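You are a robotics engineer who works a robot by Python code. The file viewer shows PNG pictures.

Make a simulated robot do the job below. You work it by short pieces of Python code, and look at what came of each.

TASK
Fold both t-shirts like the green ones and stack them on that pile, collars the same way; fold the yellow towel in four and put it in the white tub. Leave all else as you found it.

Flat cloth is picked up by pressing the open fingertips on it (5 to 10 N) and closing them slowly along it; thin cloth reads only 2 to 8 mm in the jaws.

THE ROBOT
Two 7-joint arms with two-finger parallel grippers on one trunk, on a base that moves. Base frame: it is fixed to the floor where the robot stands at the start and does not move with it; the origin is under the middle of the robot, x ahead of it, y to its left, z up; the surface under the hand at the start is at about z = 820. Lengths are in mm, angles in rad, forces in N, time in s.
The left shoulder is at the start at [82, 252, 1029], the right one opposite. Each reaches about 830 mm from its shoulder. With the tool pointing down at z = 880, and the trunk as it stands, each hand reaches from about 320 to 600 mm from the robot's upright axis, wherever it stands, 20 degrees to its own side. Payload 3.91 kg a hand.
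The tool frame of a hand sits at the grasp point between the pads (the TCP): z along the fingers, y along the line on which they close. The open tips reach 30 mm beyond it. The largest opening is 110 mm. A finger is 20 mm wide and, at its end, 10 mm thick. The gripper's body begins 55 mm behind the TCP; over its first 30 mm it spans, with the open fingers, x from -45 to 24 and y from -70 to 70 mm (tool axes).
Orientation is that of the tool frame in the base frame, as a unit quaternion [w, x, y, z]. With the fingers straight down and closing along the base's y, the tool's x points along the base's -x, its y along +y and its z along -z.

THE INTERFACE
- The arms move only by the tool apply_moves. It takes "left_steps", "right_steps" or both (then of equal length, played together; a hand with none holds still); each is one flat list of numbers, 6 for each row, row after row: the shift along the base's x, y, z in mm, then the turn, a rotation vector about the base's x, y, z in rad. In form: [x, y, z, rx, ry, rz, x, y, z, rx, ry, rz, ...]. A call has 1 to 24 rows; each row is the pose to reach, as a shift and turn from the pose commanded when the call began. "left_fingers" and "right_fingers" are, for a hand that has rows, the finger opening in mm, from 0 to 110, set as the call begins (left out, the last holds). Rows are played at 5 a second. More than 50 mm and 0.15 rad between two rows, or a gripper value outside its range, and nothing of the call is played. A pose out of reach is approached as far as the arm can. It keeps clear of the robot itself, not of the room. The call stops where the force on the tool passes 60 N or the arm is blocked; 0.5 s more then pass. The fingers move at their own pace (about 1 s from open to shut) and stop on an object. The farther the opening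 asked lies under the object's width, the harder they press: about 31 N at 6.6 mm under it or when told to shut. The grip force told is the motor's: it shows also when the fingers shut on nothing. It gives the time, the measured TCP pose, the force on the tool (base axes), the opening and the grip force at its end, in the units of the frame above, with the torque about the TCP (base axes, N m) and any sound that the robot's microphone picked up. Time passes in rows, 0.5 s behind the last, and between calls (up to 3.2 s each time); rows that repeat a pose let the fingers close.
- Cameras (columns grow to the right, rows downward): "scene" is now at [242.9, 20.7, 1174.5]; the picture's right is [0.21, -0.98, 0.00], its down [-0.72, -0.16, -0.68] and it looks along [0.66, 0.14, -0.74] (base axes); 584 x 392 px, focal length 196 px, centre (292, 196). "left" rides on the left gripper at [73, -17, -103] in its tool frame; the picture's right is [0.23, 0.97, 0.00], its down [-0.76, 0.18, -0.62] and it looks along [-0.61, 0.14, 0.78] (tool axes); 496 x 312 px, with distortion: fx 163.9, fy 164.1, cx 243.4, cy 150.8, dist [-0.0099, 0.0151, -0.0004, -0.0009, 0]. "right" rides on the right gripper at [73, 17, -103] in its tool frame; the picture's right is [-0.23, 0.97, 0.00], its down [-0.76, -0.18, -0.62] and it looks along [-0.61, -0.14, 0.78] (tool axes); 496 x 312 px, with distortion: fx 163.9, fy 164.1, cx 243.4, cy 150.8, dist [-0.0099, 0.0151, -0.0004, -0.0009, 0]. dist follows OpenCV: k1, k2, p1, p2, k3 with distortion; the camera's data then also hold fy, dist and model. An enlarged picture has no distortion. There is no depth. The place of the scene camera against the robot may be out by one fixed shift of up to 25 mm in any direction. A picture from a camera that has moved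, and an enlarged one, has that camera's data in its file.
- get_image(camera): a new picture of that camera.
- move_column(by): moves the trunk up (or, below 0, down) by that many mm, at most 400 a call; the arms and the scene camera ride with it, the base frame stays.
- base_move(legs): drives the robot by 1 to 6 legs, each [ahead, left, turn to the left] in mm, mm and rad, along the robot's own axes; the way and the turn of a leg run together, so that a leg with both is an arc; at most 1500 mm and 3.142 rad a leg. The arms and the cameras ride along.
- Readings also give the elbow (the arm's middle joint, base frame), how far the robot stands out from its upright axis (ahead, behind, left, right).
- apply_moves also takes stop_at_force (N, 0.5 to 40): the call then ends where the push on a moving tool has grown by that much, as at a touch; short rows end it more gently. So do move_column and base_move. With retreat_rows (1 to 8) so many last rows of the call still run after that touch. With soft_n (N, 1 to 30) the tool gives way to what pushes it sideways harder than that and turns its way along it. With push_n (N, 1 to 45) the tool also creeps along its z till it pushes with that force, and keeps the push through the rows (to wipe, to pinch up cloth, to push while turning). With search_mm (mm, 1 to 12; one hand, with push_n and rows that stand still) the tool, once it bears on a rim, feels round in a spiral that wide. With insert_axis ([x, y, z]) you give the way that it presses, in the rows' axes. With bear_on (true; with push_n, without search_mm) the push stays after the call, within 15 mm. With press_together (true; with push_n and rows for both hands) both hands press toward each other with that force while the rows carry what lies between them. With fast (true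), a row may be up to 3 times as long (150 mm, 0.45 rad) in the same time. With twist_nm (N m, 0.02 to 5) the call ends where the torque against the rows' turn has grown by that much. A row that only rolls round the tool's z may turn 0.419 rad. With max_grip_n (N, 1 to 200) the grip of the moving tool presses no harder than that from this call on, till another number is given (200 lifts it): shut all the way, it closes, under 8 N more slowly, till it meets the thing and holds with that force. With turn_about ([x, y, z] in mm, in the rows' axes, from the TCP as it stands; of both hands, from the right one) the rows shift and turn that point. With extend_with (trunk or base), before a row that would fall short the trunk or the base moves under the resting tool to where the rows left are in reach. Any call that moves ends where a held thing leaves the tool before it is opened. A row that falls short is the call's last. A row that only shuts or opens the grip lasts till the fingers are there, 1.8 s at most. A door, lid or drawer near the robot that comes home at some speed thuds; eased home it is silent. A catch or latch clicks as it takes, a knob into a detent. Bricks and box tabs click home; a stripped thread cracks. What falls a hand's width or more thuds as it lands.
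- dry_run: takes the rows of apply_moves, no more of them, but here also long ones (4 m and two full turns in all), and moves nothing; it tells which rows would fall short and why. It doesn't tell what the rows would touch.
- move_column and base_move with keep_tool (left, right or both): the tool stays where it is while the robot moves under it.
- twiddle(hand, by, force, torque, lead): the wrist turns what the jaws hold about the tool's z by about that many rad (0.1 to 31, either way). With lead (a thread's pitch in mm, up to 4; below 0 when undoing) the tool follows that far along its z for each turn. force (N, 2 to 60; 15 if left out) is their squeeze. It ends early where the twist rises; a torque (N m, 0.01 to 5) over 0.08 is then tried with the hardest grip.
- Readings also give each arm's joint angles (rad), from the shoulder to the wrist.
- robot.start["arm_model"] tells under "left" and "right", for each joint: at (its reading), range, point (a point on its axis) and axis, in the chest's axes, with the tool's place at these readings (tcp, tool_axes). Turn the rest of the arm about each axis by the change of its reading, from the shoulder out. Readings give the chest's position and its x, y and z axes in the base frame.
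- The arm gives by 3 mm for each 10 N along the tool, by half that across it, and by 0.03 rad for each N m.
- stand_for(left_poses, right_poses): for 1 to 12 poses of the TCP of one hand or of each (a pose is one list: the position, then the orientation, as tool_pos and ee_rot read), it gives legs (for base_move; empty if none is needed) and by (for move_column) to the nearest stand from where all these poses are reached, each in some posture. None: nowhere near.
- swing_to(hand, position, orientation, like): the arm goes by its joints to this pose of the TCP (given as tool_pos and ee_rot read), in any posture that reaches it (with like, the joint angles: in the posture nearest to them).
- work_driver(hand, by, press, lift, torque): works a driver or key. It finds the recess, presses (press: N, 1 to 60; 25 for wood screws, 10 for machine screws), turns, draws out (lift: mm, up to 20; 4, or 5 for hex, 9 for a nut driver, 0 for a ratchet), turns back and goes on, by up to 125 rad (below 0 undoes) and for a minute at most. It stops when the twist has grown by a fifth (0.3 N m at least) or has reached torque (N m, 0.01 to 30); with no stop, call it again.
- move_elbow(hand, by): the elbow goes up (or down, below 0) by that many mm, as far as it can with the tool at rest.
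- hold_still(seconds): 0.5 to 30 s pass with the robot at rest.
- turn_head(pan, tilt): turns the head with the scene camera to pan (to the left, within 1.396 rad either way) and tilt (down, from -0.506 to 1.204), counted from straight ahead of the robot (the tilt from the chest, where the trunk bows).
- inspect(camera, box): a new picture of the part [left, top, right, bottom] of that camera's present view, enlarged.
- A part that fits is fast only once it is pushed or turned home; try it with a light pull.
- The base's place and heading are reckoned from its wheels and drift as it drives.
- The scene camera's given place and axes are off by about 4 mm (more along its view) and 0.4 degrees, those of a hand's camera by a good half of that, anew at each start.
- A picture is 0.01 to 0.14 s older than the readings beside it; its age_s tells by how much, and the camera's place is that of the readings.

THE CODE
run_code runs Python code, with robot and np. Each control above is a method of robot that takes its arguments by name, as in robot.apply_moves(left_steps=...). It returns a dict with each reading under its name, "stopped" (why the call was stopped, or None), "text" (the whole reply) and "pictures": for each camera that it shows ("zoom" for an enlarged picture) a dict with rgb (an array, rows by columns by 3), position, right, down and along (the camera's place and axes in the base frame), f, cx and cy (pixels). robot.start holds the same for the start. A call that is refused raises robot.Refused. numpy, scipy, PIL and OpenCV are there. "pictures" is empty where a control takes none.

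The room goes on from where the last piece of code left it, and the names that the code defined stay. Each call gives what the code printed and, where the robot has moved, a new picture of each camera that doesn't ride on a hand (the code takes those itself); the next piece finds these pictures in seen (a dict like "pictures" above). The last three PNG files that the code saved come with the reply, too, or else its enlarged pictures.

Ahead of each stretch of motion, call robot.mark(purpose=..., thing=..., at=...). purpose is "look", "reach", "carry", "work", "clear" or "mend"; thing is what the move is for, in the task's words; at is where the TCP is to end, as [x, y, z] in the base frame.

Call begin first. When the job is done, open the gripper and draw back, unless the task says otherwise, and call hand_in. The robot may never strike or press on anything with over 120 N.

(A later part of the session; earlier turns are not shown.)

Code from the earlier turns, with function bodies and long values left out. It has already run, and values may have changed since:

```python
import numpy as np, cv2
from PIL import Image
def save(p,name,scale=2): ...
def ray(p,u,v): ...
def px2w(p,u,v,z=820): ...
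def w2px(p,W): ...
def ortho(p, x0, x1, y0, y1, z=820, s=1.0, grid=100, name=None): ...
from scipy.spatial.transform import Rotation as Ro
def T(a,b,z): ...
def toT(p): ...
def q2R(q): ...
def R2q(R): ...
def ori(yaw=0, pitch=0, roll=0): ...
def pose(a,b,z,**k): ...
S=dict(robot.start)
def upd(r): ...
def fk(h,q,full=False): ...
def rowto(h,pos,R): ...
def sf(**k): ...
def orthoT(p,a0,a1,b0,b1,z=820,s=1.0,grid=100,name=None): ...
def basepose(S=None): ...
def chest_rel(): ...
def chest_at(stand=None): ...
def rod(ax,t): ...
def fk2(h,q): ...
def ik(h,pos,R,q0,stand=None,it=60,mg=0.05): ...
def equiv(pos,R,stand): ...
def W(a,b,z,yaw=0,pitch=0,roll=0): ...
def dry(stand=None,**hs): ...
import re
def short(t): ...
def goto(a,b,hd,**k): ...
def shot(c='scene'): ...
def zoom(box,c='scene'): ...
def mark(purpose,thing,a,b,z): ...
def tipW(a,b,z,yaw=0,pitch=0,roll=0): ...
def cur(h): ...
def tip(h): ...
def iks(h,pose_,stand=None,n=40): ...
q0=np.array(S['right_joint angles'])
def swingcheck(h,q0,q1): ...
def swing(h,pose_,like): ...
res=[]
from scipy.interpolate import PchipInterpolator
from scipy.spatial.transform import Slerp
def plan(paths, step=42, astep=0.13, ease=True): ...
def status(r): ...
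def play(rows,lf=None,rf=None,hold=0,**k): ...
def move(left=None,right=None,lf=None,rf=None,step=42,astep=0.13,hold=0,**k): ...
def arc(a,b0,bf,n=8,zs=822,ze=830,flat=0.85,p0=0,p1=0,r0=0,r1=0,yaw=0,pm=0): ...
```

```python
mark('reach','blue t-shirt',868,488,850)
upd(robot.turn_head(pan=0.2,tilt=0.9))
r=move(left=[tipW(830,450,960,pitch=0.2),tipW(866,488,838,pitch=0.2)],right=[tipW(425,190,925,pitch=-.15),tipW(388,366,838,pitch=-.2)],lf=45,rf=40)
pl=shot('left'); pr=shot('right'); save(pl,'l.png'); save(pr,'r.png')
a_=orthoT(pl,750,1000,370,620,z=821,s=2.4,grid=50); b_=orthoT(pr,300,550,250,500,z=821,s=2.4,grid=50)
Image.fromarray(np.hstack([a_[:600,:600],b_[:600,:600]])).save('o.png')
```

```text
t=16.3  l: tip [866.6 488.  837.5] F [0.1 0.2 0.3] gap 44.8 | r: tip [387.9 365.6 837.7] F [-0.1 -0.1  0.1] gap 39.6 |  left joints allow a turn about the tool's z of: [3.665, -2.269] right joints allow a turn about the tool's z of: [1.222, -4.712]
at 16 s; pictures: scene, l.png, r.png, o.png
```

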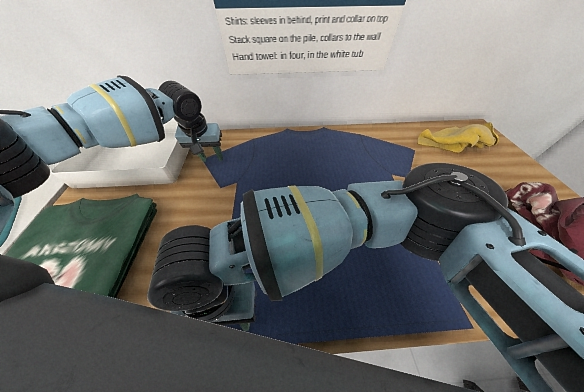

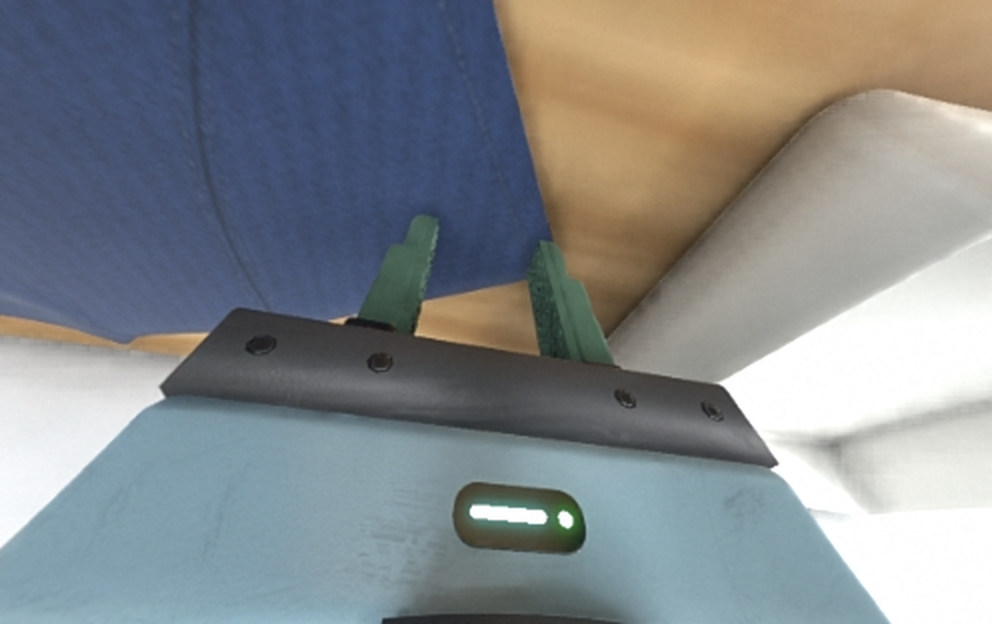

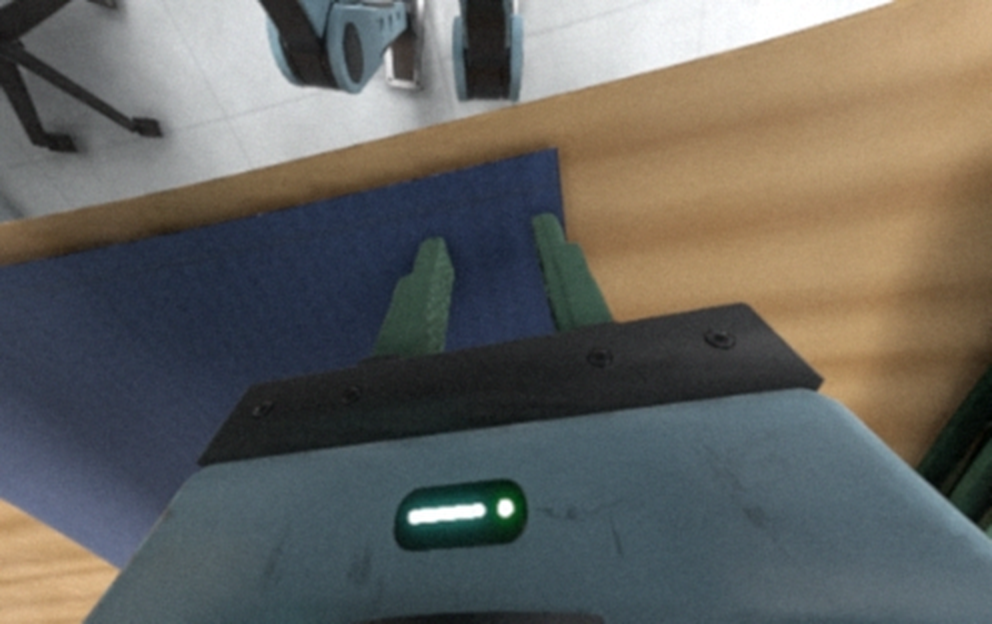

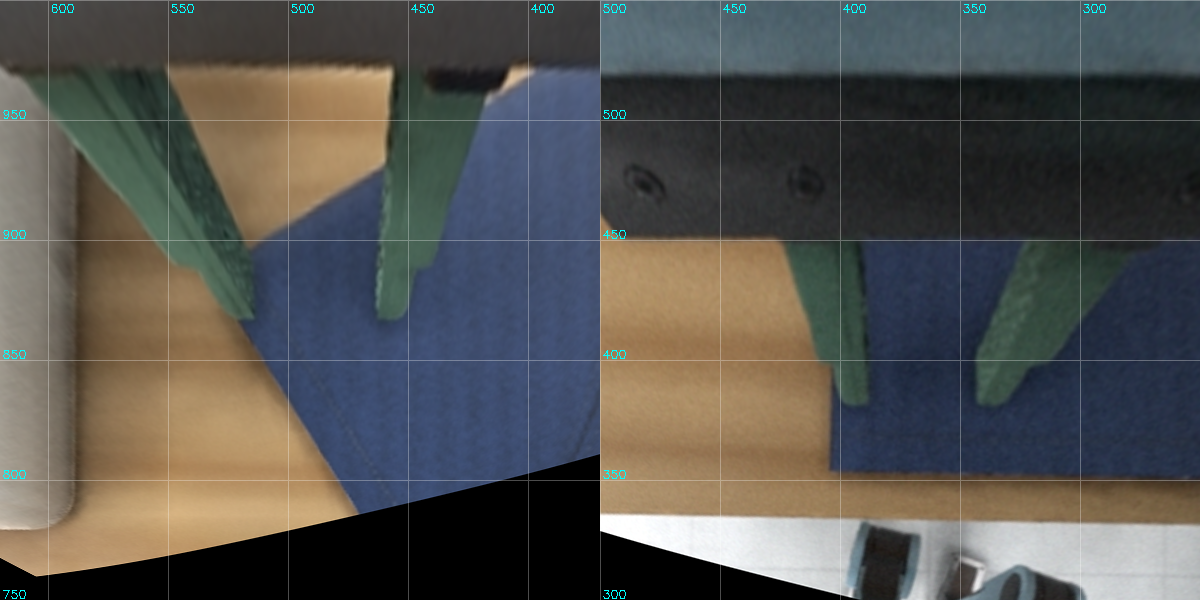

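```python
def shifted(h,d,n):
    p,R=cur(h); return [(p+T(*d)*(i+1)/n,R) for i in range(n)]
mark('reach','blue t-shirt',868,488,850)
rows=plan({'left':[tipW(868,488,826,pitch=0.2)],'right':[tipW(381,371,826,pitch=-.2)]})
r=play(rows,hold=6,push_n=7); print(r['text'])
```

```text
t=17.8  l: tip [869.2 487.5 821.7] F [-1.2  1.1  6.8] gap 44.8 | r: tip [380.4 370.7 823.8] F [ 2.  -0.9  6.2] gap 39.6 |  left joints allow a turn about the tool's z of: [3.665, -2.269] right joints allow a turn about the tool's z of: [1.222, -4.712]
time_s: 17.8
left_tool_pos: [729.4, 671.5, 851.1]
left_ee_rot: [0.099, -0.117, 0.988, 0.011]
left_ft_force: [-1.4, 0.8, 6.8]
left_mean force: [-0.93, 0.5, 5.2]
left_ft_torque: [0.09, 0.1, 0.02]
left_finger_gap: 44.8
left_grip_force: 0.5
left_joint angles: [1.943, 0.812, -1.658, 1.236, 1.417, -1.236, 0.744]
left_elbow: [410.9, 774.0, 1094.0]
right_tool_pos: [291.6, 449.1, 853.2]
right_ee_rot: [-0.099, -0.117, 0.988, -0.012]
right_ft_force: [2.1, -0.4, 6.2]
right_mean force: [2.33, -0.12, 6.06]
right_ft_torque: [-0.05, -0.04, 0.01]
right_finger_gap: 39.6
right_grip_force: 0.2
right_joint angles: [1.859, -0.288, -1.716, 1.77, 1.564, -1.478, 1.784]
right_elbow: [439.0, 171.2, 1060.0]
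left joints allow a turn about the tool's z of: [3.665, -2.269]
right joints allow a turn about the tool's z of: [1.222, -4.712]
trunk travel left (down, up): [-389.0, 125.0]
robot x, y, heading: [74.3, 313.7, -0.043]
stands out: [680.0, 300.0, 540.0, 320.0]
chest position: [123.3, 312.9, 1134.5]
chest axes: [[0.8841, -0.0381, -0.4658], [0.0433, 0.9991, 0.0004], [0.4653, -0.0205, 0.8849]]
head pan, tilt: [0.202, 0.899]
at 18 s; pictures: scene
```

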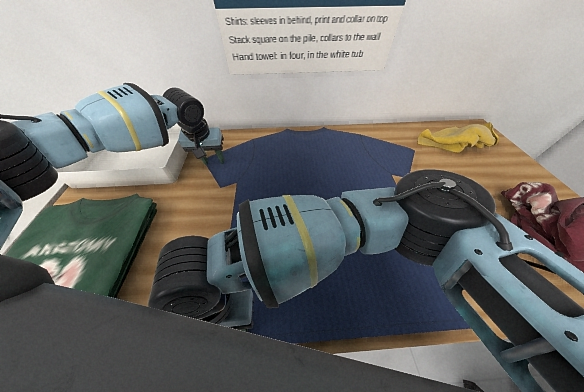

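```python
mark('work','blue t-shirt',868,468,850)
rows={'left':shifted('left',(0,-19,0),4),'right':shifted('right',(0,-17,0),4)}
r=play(rows,lf=0,rf=0,hold=3,push_n=7,max_grip_n=30)
print(S['left_grip_force'],S['right_grip_force'])
def hands(name='h.png',box=(130,40,370,220),s=2.5):
    ims=[]
    for h in ['left','right']:
        z=zoom(box,h); im=Image.fromarray(z['rgb'].astype(np.uint8)); ims.append(np.array(im.resize((600,int(600*im.height/im.width)),Image.LANCZOS)))
    Image.fromarray(np.hstack(ims)).save(name)
hands()
```

```text
t=19.5  l: tip [869.1 468.7 821.4] F [-0.4  1.6  6. ] gap 3.0 | r: tip [380.  355.  824.1] F [-0.3  1.1  5.4] gap 3.6 |  left joints allow a turn about the tool's z of: [3.665, -2.269] right joints allow a turn about the tool's z of: [1.222, -4.712]
31.7 30.3
at 20 s; pictures: scene, h.png
```

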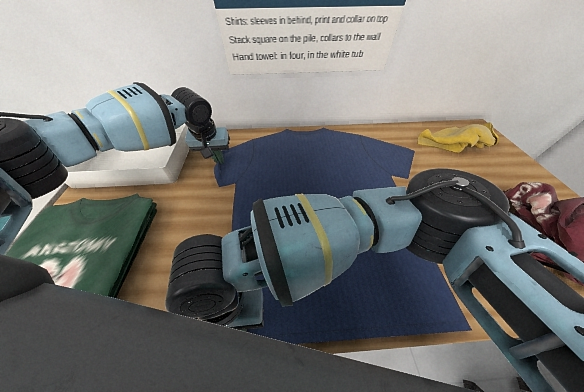

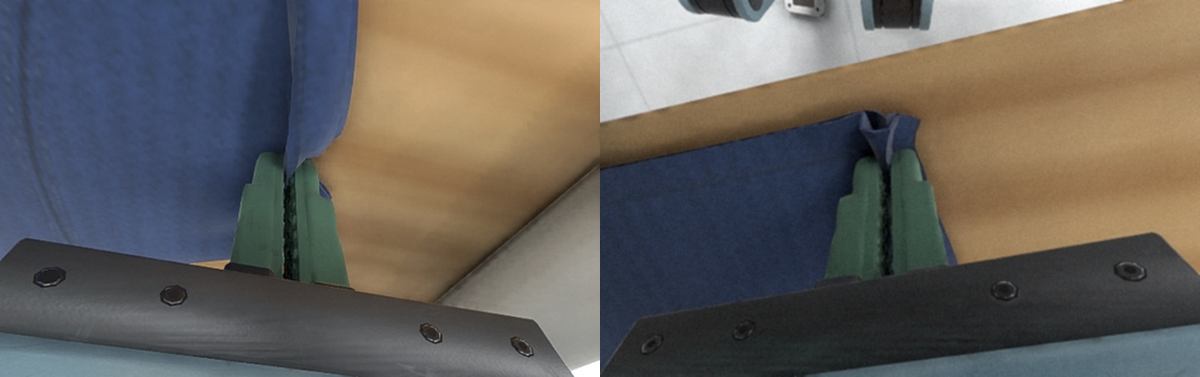

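```python
mark('work','blue t-shirt',868,115,860)
L=arc(869,468.7,291,n=10,zs=822,ze=836,p0=0.2,p1=0.6,r1=-0.15,flat=0.85)
Rr=arc(381,355,291,n=10,zs=824,ze=834,p0=-.2,p1=-.2,r1=0.3,flat=0.9)
print(short(dry(left=L,right=Rr)))
r=move(left=L,right=Rr,step=36)
p=shot(); save(p,'s.png'); hands(box=(60,0,430,230))
```

```text
ok
t=23.0  l: tip [869.1 113.3 833.7] F [-0.5  0.7  1.5] gap 3.0 | r: tip [381.1 226.3 832.5] F [0.6 0.1 1.8] gap 3.6 |  left joints allow a turn about the tool's z of: [4.363, -1.745] right joints allow a turn about the tool's z of: [1.396, -4.538]
at 23 s; pictures: scene, s.png, h.png
```

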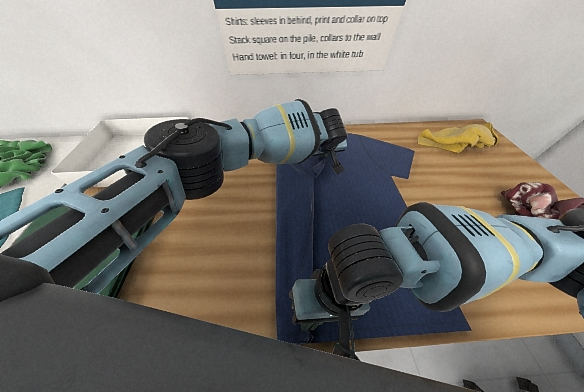

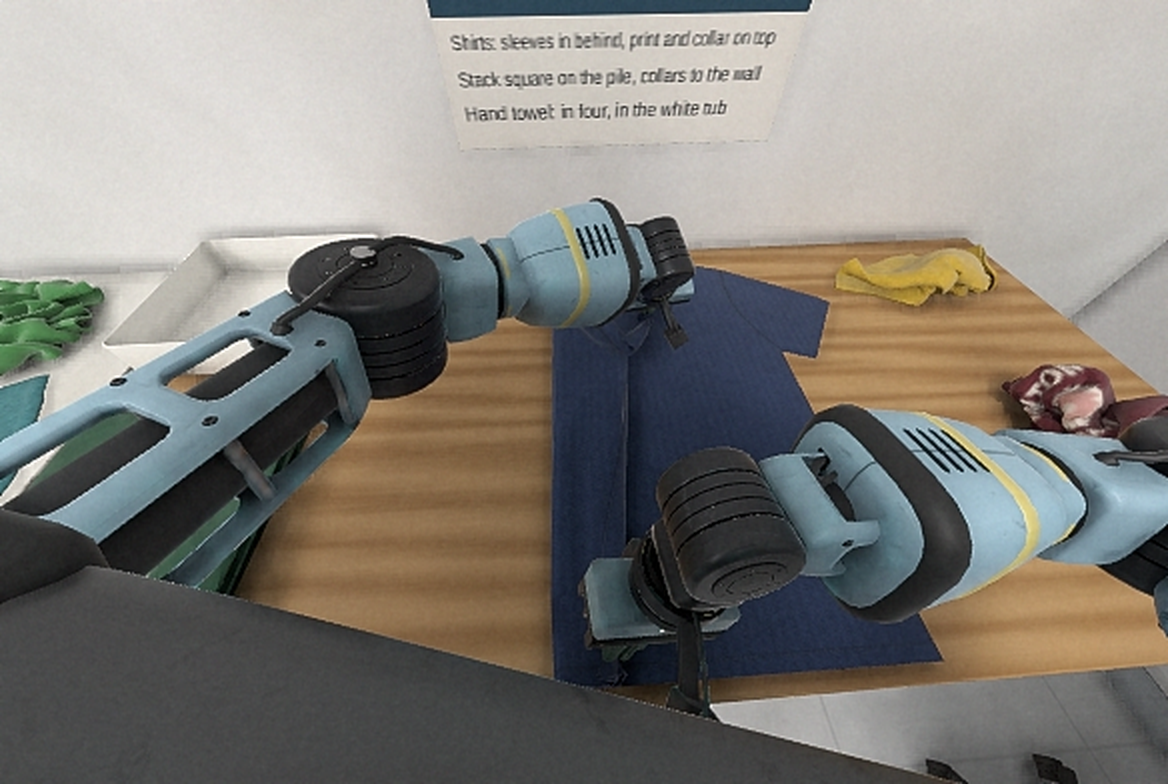

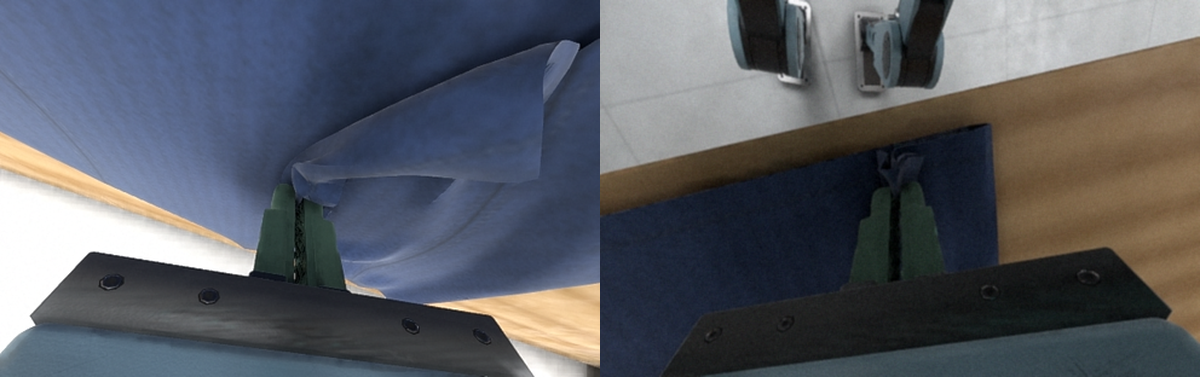

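```python
mark('clear','blue t-shirt',800,200,1000)
L=[tipW(869,110,835,pitch=0.6,roll=-0.15),tipW(869,62,836,pitch=0.66,roll=-0.25),tipW(850,60,880,pitch=0.66,roll=-0.25),tipW(700,330,1020,pitch=0.3)]
Rr=[tipW(381,222,834,pitch=-.2,roll=0.3),tipW(381,172,834,pitch=-.2,roll=0.2),tipW(385,150,880,pitch=-.2,roll=0.1),tipW(480,-150,1020,pitch=0)]
print(short(dry(left=L,right=Rr)))
rows=plan({'left':L[:2],'right':Rr[:2]},step=16)
for h in rows: rows[h]=[cur(h)]*2+rows[h]
r=play(rows,lf=36,rf=36)
r=move(left=L[2:],right=Rr[2:])
p=shot(); save(p,'s.png'); orthoT(p,300,1120,-350,650,s=1.1,name='o.png')
```

```text
ok
t=25.1  l: tip [867.9  62.4 835.7] F [-0.4  1.1  1. ] gap 36.0 | r: tip [381.6 171.4 833.8] F [ 0.3  0.1 -0.1] gap 35.6 |  left joints allow a turn about the tool's z of: [4.538, -1.745] right joints allow a turn about the tool's z of: [1.396, -4.538]
t=28.3  l: tip [ 700.4  330.  1019.4] F [-0.   0.4  0.3] gap 36.0 | r: tip [ 479.1 -149.7 1019. ] F [0.3 0.1 0. ] gap 35.6 |  left joints allow a turn about the tool's z of: [4.363, -1.571] right joints allow a turn about the tool's z of: [2.269, -3.491]
at 28 s; pictures: scene, s.png, o.png
```

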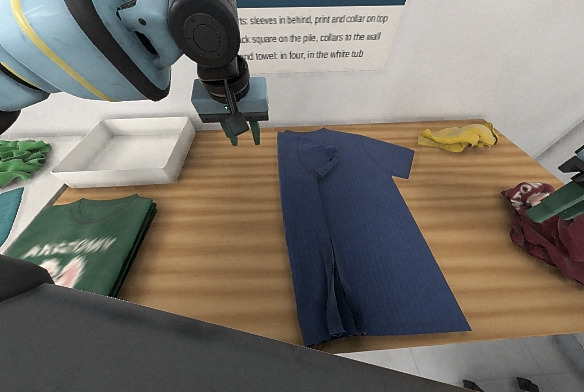

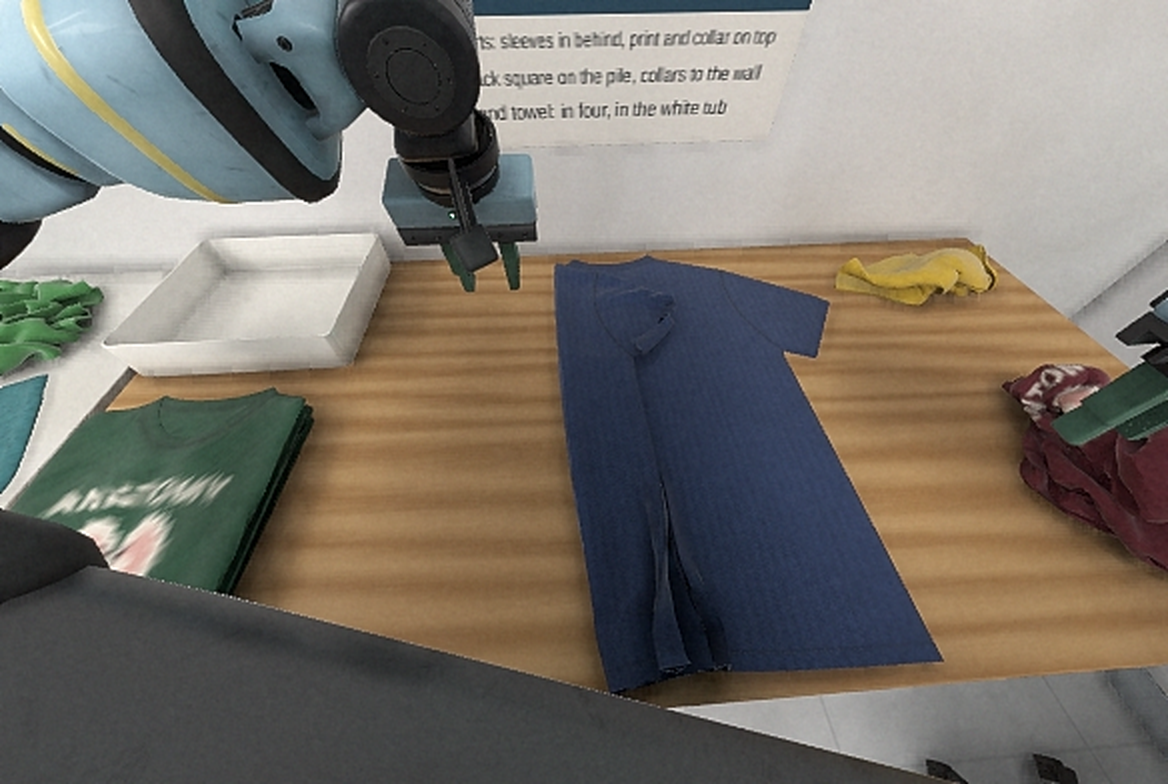

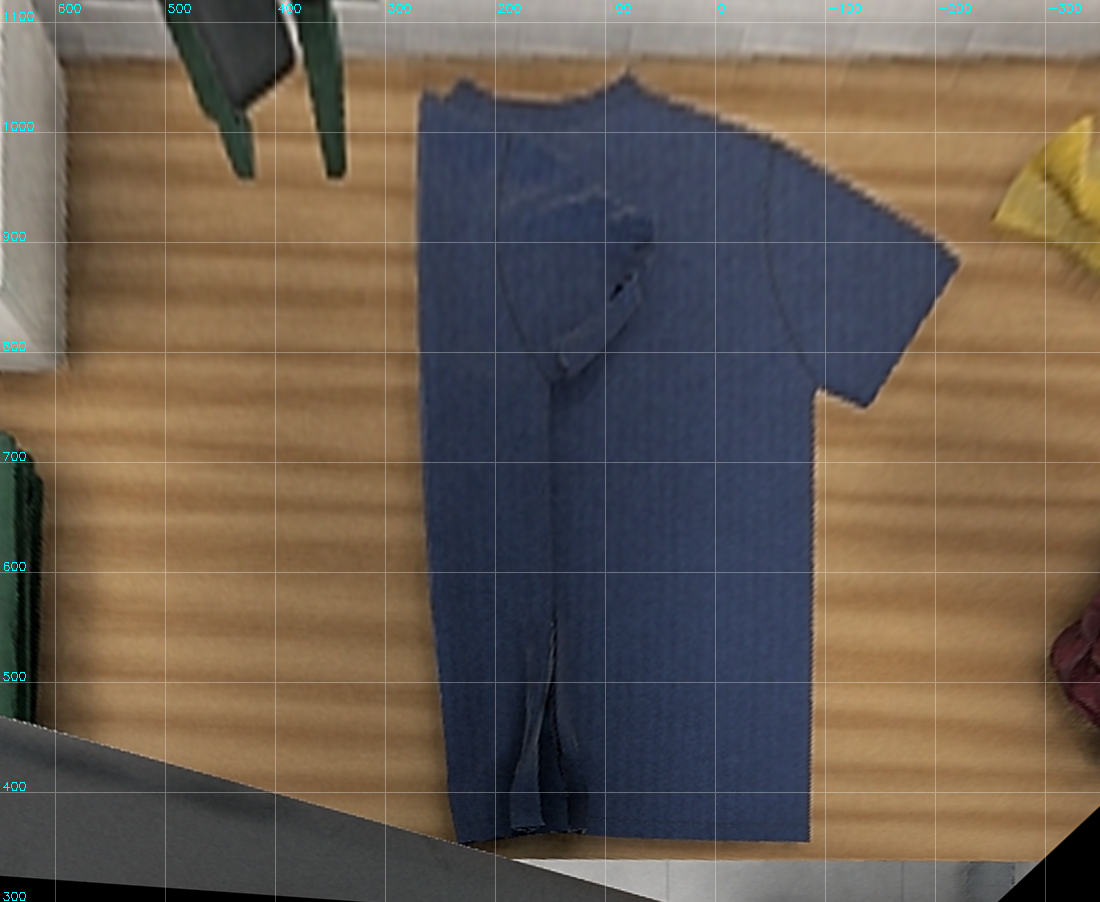

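```python
z=zoom([285,230,405,360]); save(z,'z.png',2)
z2=zoom([265,115,375,200]); save(z2,'z2.png',2)
def bright(im,g=0.55): return (255*(np.asarray(im)/255.)**g).astype(np.uint8)
for n in ['z.png','z2.png']: Image.fromarray(bright(Image.open(n))).save(n)
```

```text
at 28 s; pictures: z.png, z2.png
```

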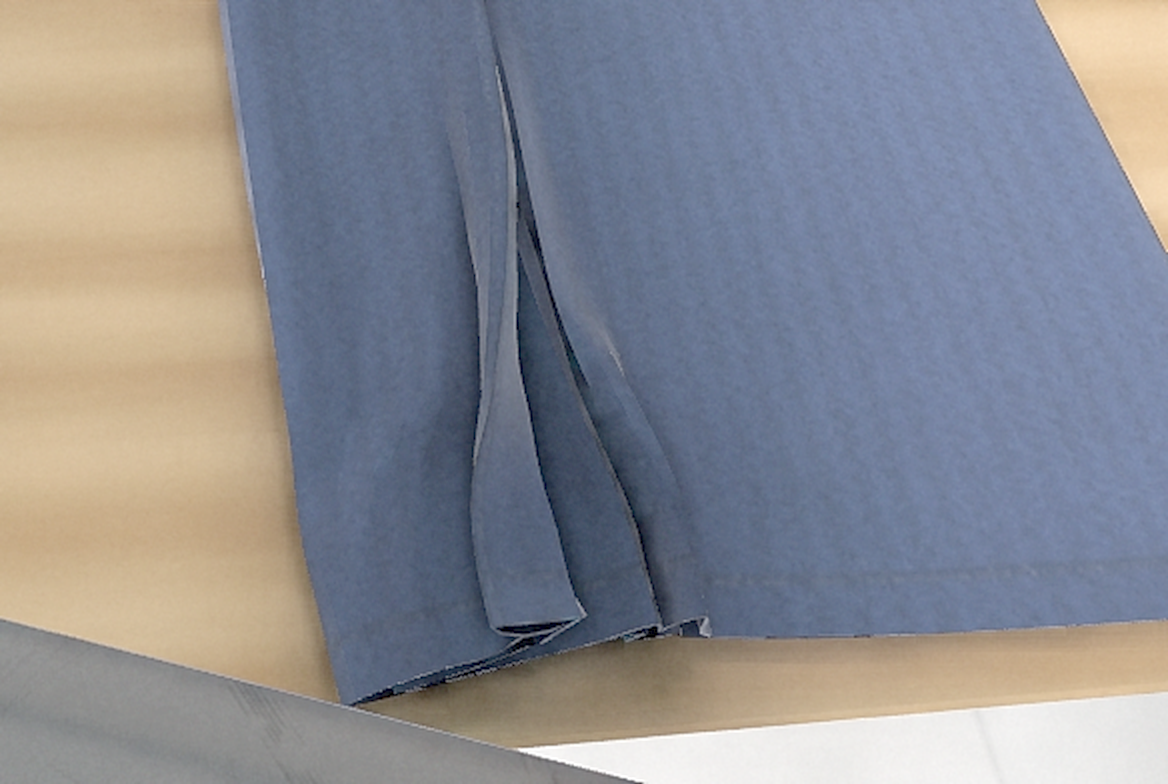

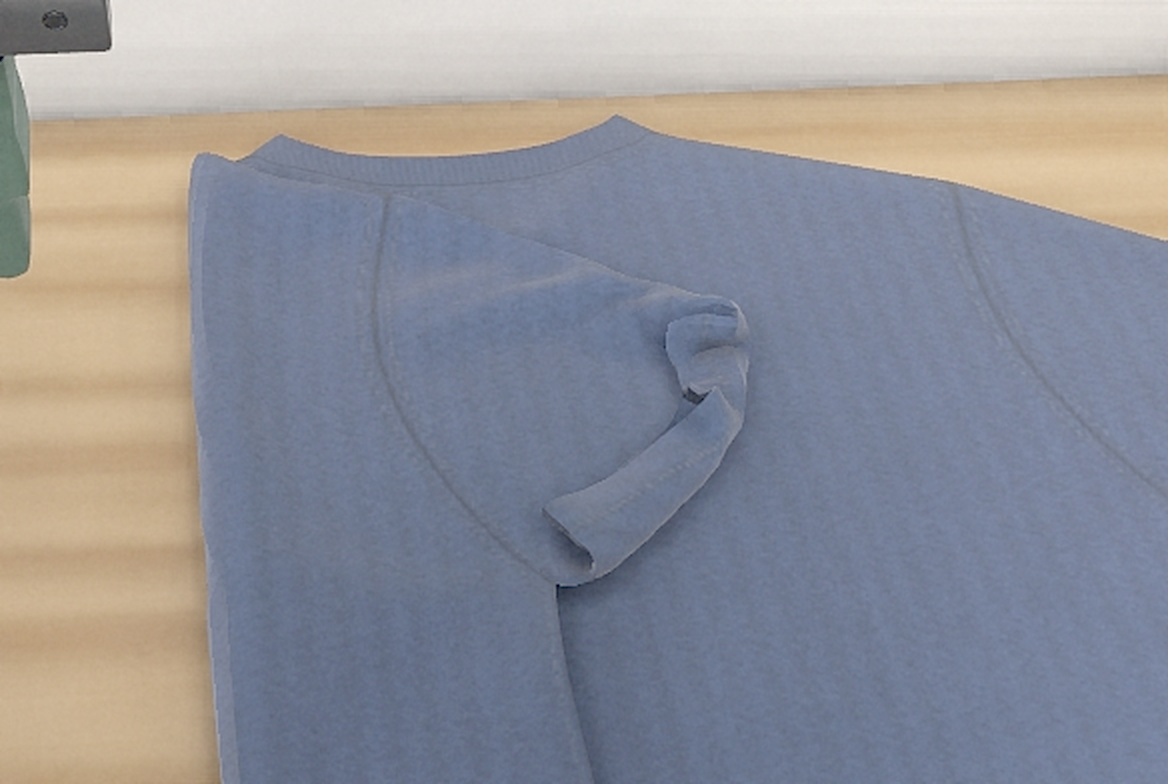

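```python
z=zoom([0,175,180,305]); orthoT(z,330,800,550,950,z=845,s=2,grid=50,name='o.png'); save(z,'z.png',2)
st=(144,18,0.27)
L=[tipW(440,230,900,pitch=-.1),tipW(380,212,826,pitch=-.1),tipW(380,252,826,pitch=-.1),tipW(400,120,900,pitch=-.2),tipW(381,-60,826,pitch=-.2)]+arc(381,-45,10,p0=-.2,p1=-.2,r1=-0.3)
Rr=[tipW(600,-180,1000,pitch=.2)]*3+[tipW(830,-160,930,pitch=.2),tipW(866,-182,822,pitch=.2)]+arc(866,-163,5,p0=.2,p1=.6,r1=0.15)
print(short(dry(st,left=L,right=Rr)))
```

```text
ok
at 28 s; pictures: scene, o.png, z.png
```

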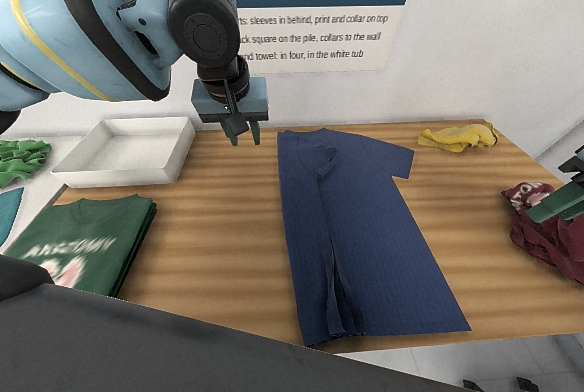

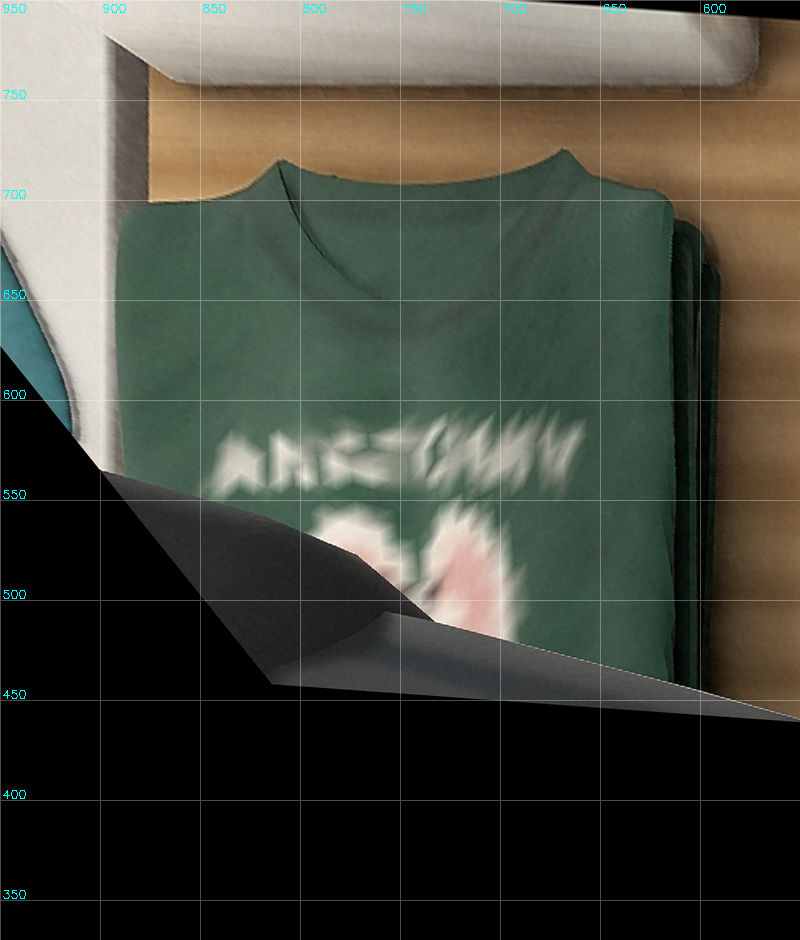

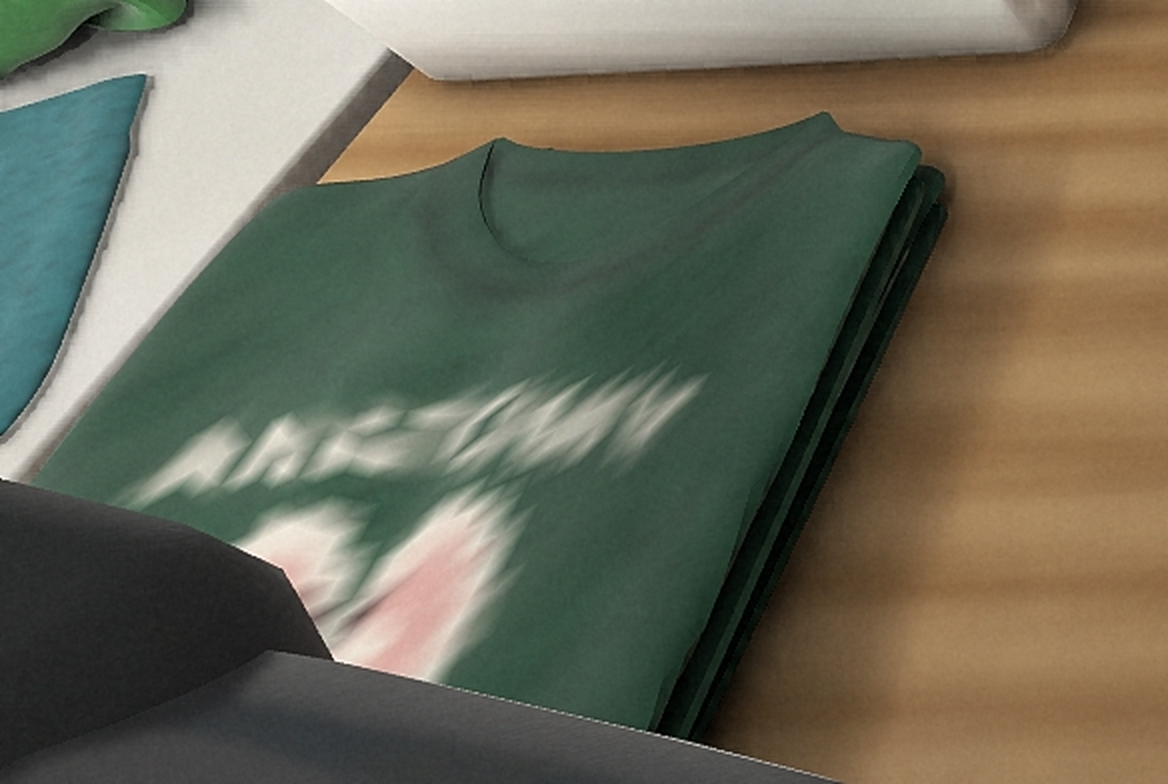

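```python
mark('reach','blue t-shirt',866,-182,850)
r=goto(146,18,0.27)
upd(robot.turn_head(pan=-0.15,tilt=0.9))
p=shot(); save(p,'s.png'); orthoT(p,300,1120,-650,450,s=1.1,name='o.png')
```

```text
stand [142.1  20.1] 0.276 None
at 33 s; pictures: scene, s.png, o.png
```

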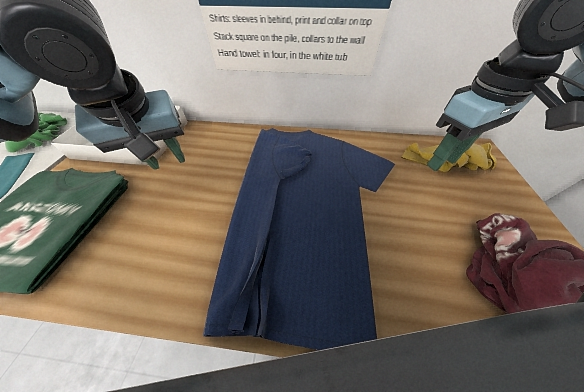

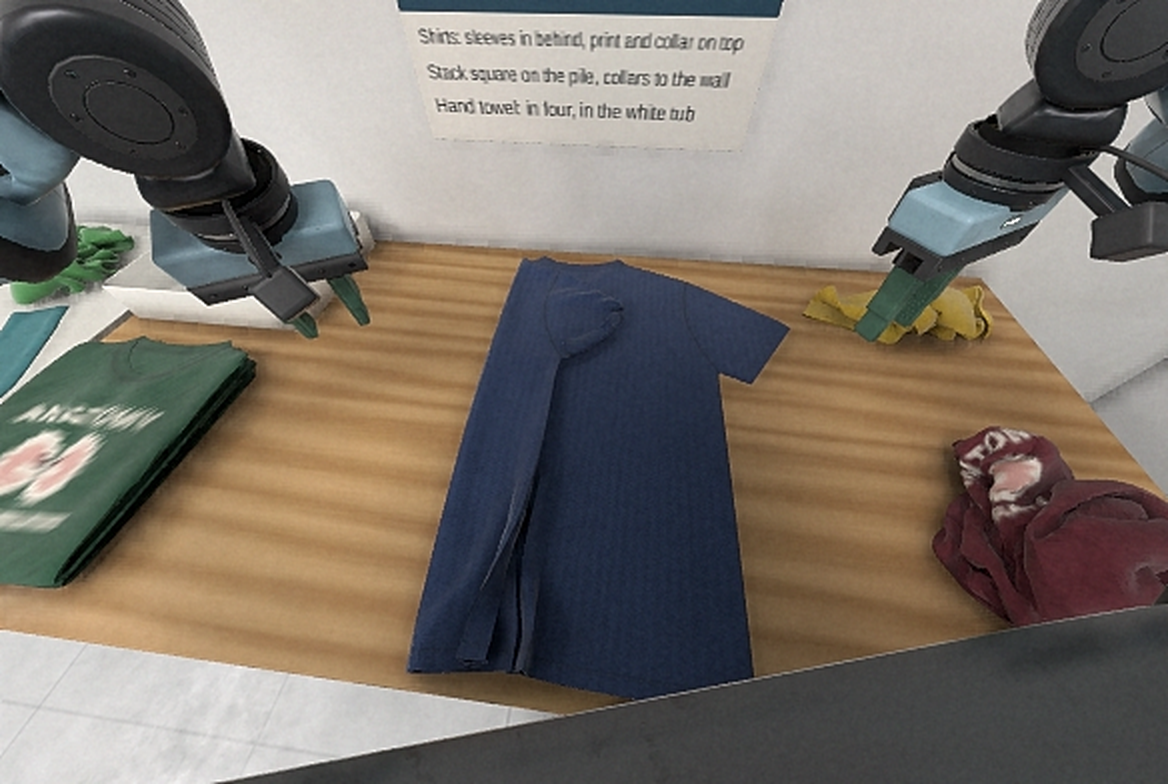

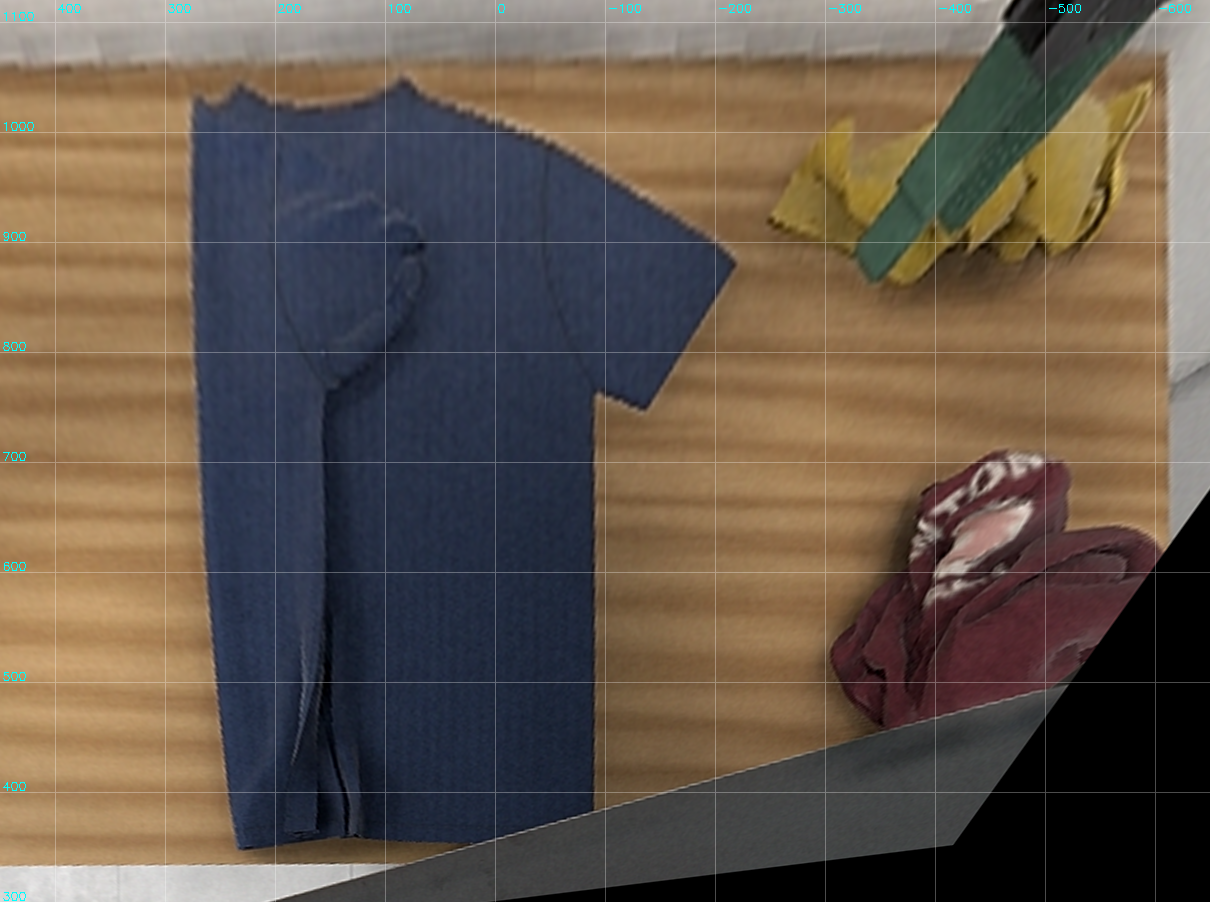

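```python
mark('mend','blue t-shirt',374,265,855)
r=move(left=[tipW(400,235,900,pitch=-.1),tipW(373,222,832,pitch=-.1)],right=[tipW(810,-180,940,pitch=.2),tipW(864,-182,845,pitch=.2)],lf=8,rf=38)
r=play({'left':[cur('left')]*3+shifted('left',(4,44,0),6)},push_n=3.5)
r=move(left=[tipW(385,262,870,pitch=-.12),tipW(400,90,890,pitch=-.2),tipW(379,-60,838,pitch=-.2)],lf=34)
p=shot(); save(p,'s.png')
pl=shot('left'); pr=shot('right')
a_=orthoT(pl,300,550,-180,70,z=821,s=2.4,grid=50); b_=orthoT(pr,750,1000,-300,-50,z=821,s=2.4,grid=50)
Image.fromarray(np.hstack([a_[:600,:600],b_[:600,:600]])).save('o.png'); save(pl,'l.png')
```

```text
t=35.2  l: tip [372.7 222.2 831.8] F [ 0.1 -0.   0.3] gap 8.0 | r: tip [ 863.7 -181.7  844.5] F [ 0.4 -0.2  0. ] gap 38.8 |  left joints allow a turn about the tool's z of: [4.538, -1.396] right joints allow a turn about the tool's z of: [2.269, -3.665]
t=37.5  l: tip [375.7 266.3 822.3] F [-0.1 -0.1  0.1] gap 8.0 | r: tip [ 863.8 -181.9  844.8] F [ 0.3 -0.3  0. ] gap 38.8 |  left joints allow a turn about the tool's z of: [4.363, -1.571]
t=40.4  l: tip [379.  -60.5 838. ] F [0.  0.1 0.5] gap 34.0 | r: tip [ 863.8 -181.7  844.8] F [ 0.4 -0.2  0.2] gap 38.8 |  left joints allow a turn about the tool's z of: [4.712, -1.047]
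at 40 s; pictures: scene, s.png, o.png, l.png
```

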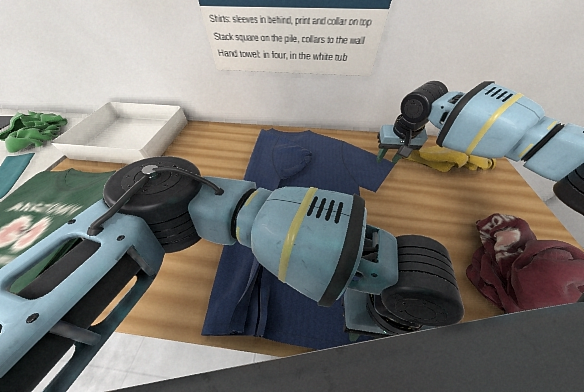

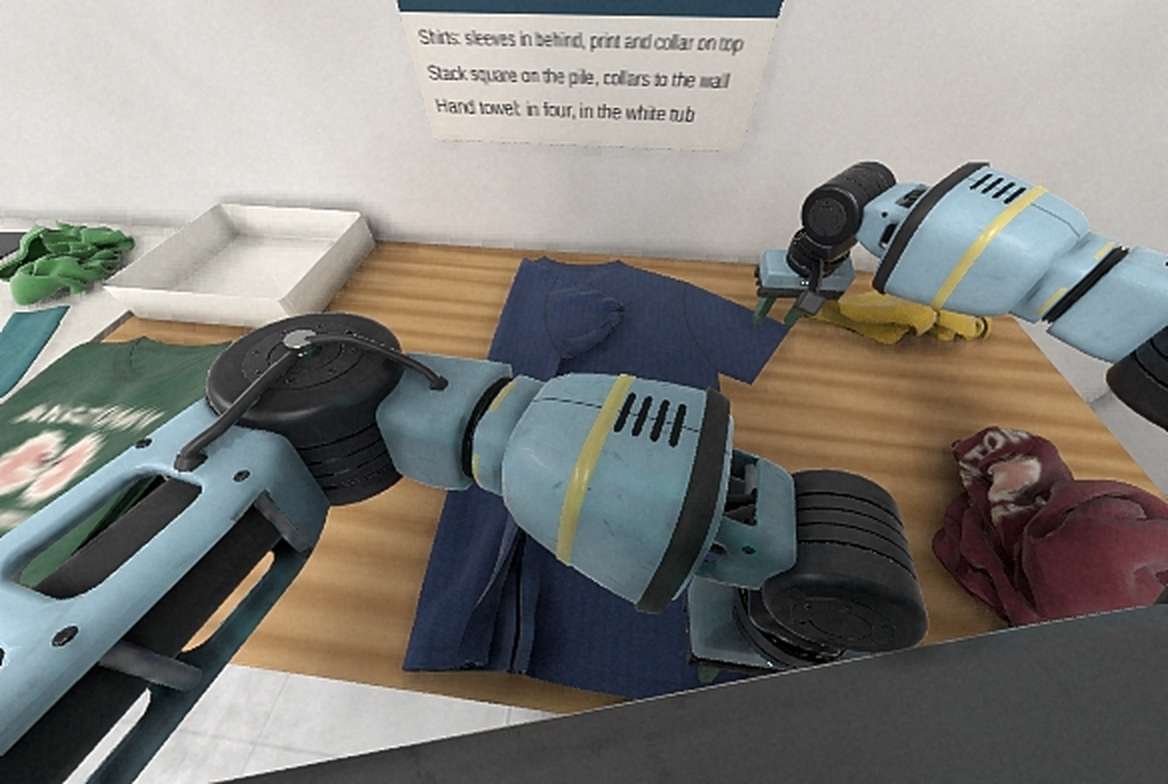

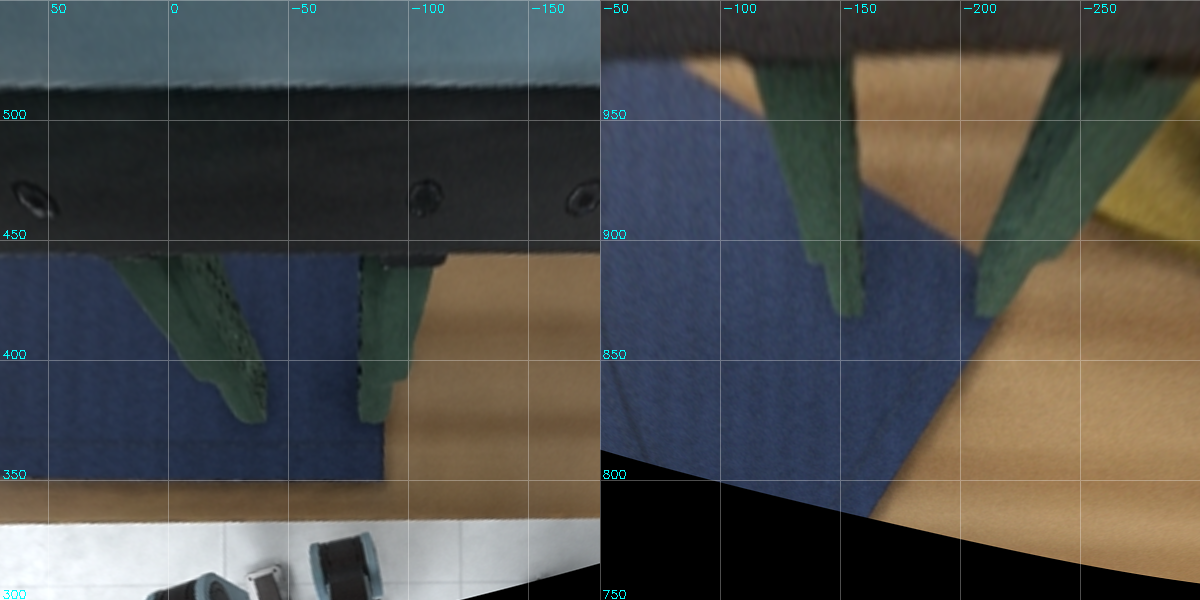

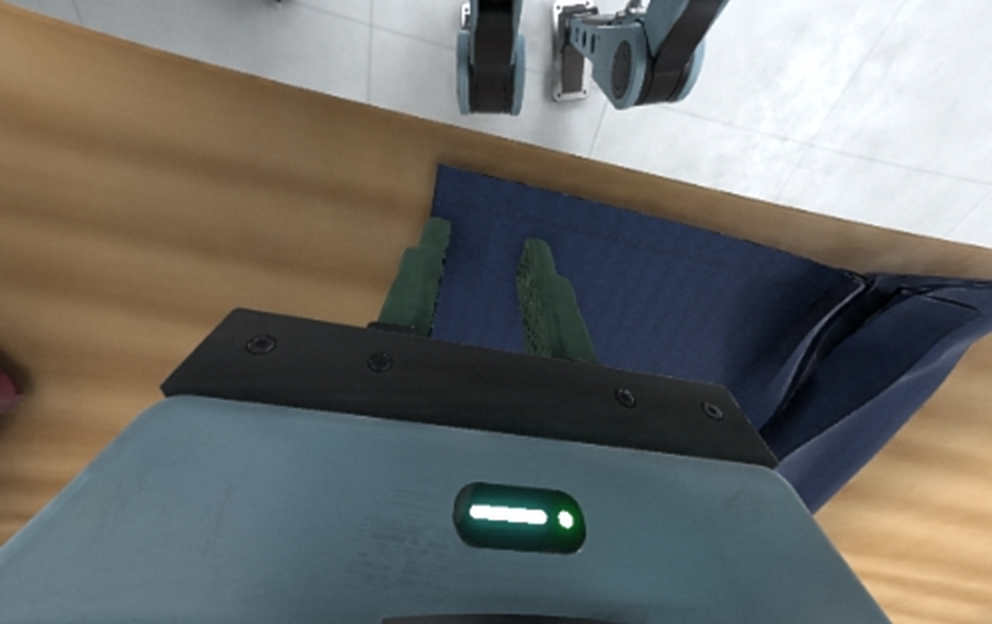

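```python
mark('reach','blue t-shirt',866,-183,850)
rows=plan({'left':[tipW(376,-62,824,pitch=-.2)],'right':[tipW(866,-183,825,pitch=.2)]})
r=play(rows,hold=6,push_n=7); print(S.get('left_mean force'),S.get('right_mean force'))
mark('work','blue t-shirt',866,-166,850)
if S['left_ft_force'][2]>4 and S['right_ft_force'][2]>4:
    r=play({'left':shifted('left',(0,14,0),4),'right':shifted('right',(0,17,0),4)},lf=0,rf=0,hold=3,push_n=7,max_grip_n=30)
hands()
```

```text
t=42.3  l: tip [375.2 -61.7 822.6] F [1.5 0.5 6.3] gap 34.0 | r: tip [ 867.8 -182.6  822.7] F [-0.5 -0.2  7.2] gap 35.8 |  left joints allow a turn about the tool's z of: [4.712, -1.047] right joints allow a turn about the tool's z of: [2.269, -3.665]
[1.31, 0.82, 6.73] [-0.53, -0.54, 6.34]
t=43.9  l: tip [375.  -48.8 822.5] F [-0.1 -1.5  5.7] gap 5.2 | r: tip [ 867.3 -167.2  822.5] F [ 0.6 -2.3  7.1] gap 4.2 |  left joints allow a turn about the tool's z of: [4.712, -1.222] right joints allow a turn about the tool's z of: [2.269, -3.665]
at 44 s; pictures: scene, h.png
```

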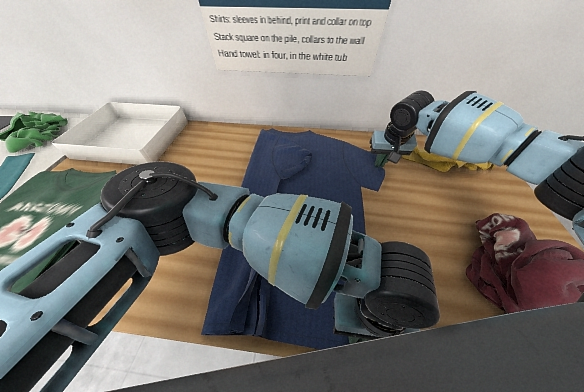

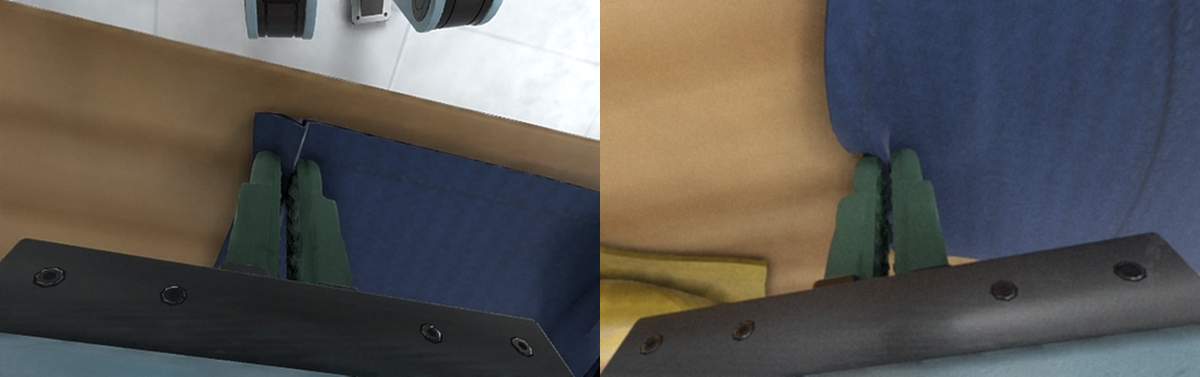

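```python
mark('work','blue t-shirt',867,160,870)
L=arc(375,-48.8,5,n=10,zs=822.5,ze=836,p0=-.2,p1=-.2,r1=-0.45,flat=0.95)
Rr=arc(867,-167,-2,n=10,zs=822.5,ze=848,p0=.2,p1=.6,r1=0.1,flat=0.85)
print(short(dry(left=L,right=Rr)))
r=move(left=L,right=Rr,step=36)
p=shot(); orthoT(p,300,1120,-350,450,s=1.1,name='o.png'); hands(box=(60,0,430,230))
```

```text
ok
t=47.7  l: tip [374.4  60.4 834.1] F [-0.2 -0.3  0.8] gap 5.0 | r: tip [866.8 164.6 844.6] F [0.3 0.  0.6] gap 4.2 |  left joints allow a turn about the tool's z of: [4.538, -1.571] right joints allow a turn about the tool's z of: [2.269, -4.363]
at 48 s; pictures: scene, o.png, h.png
```

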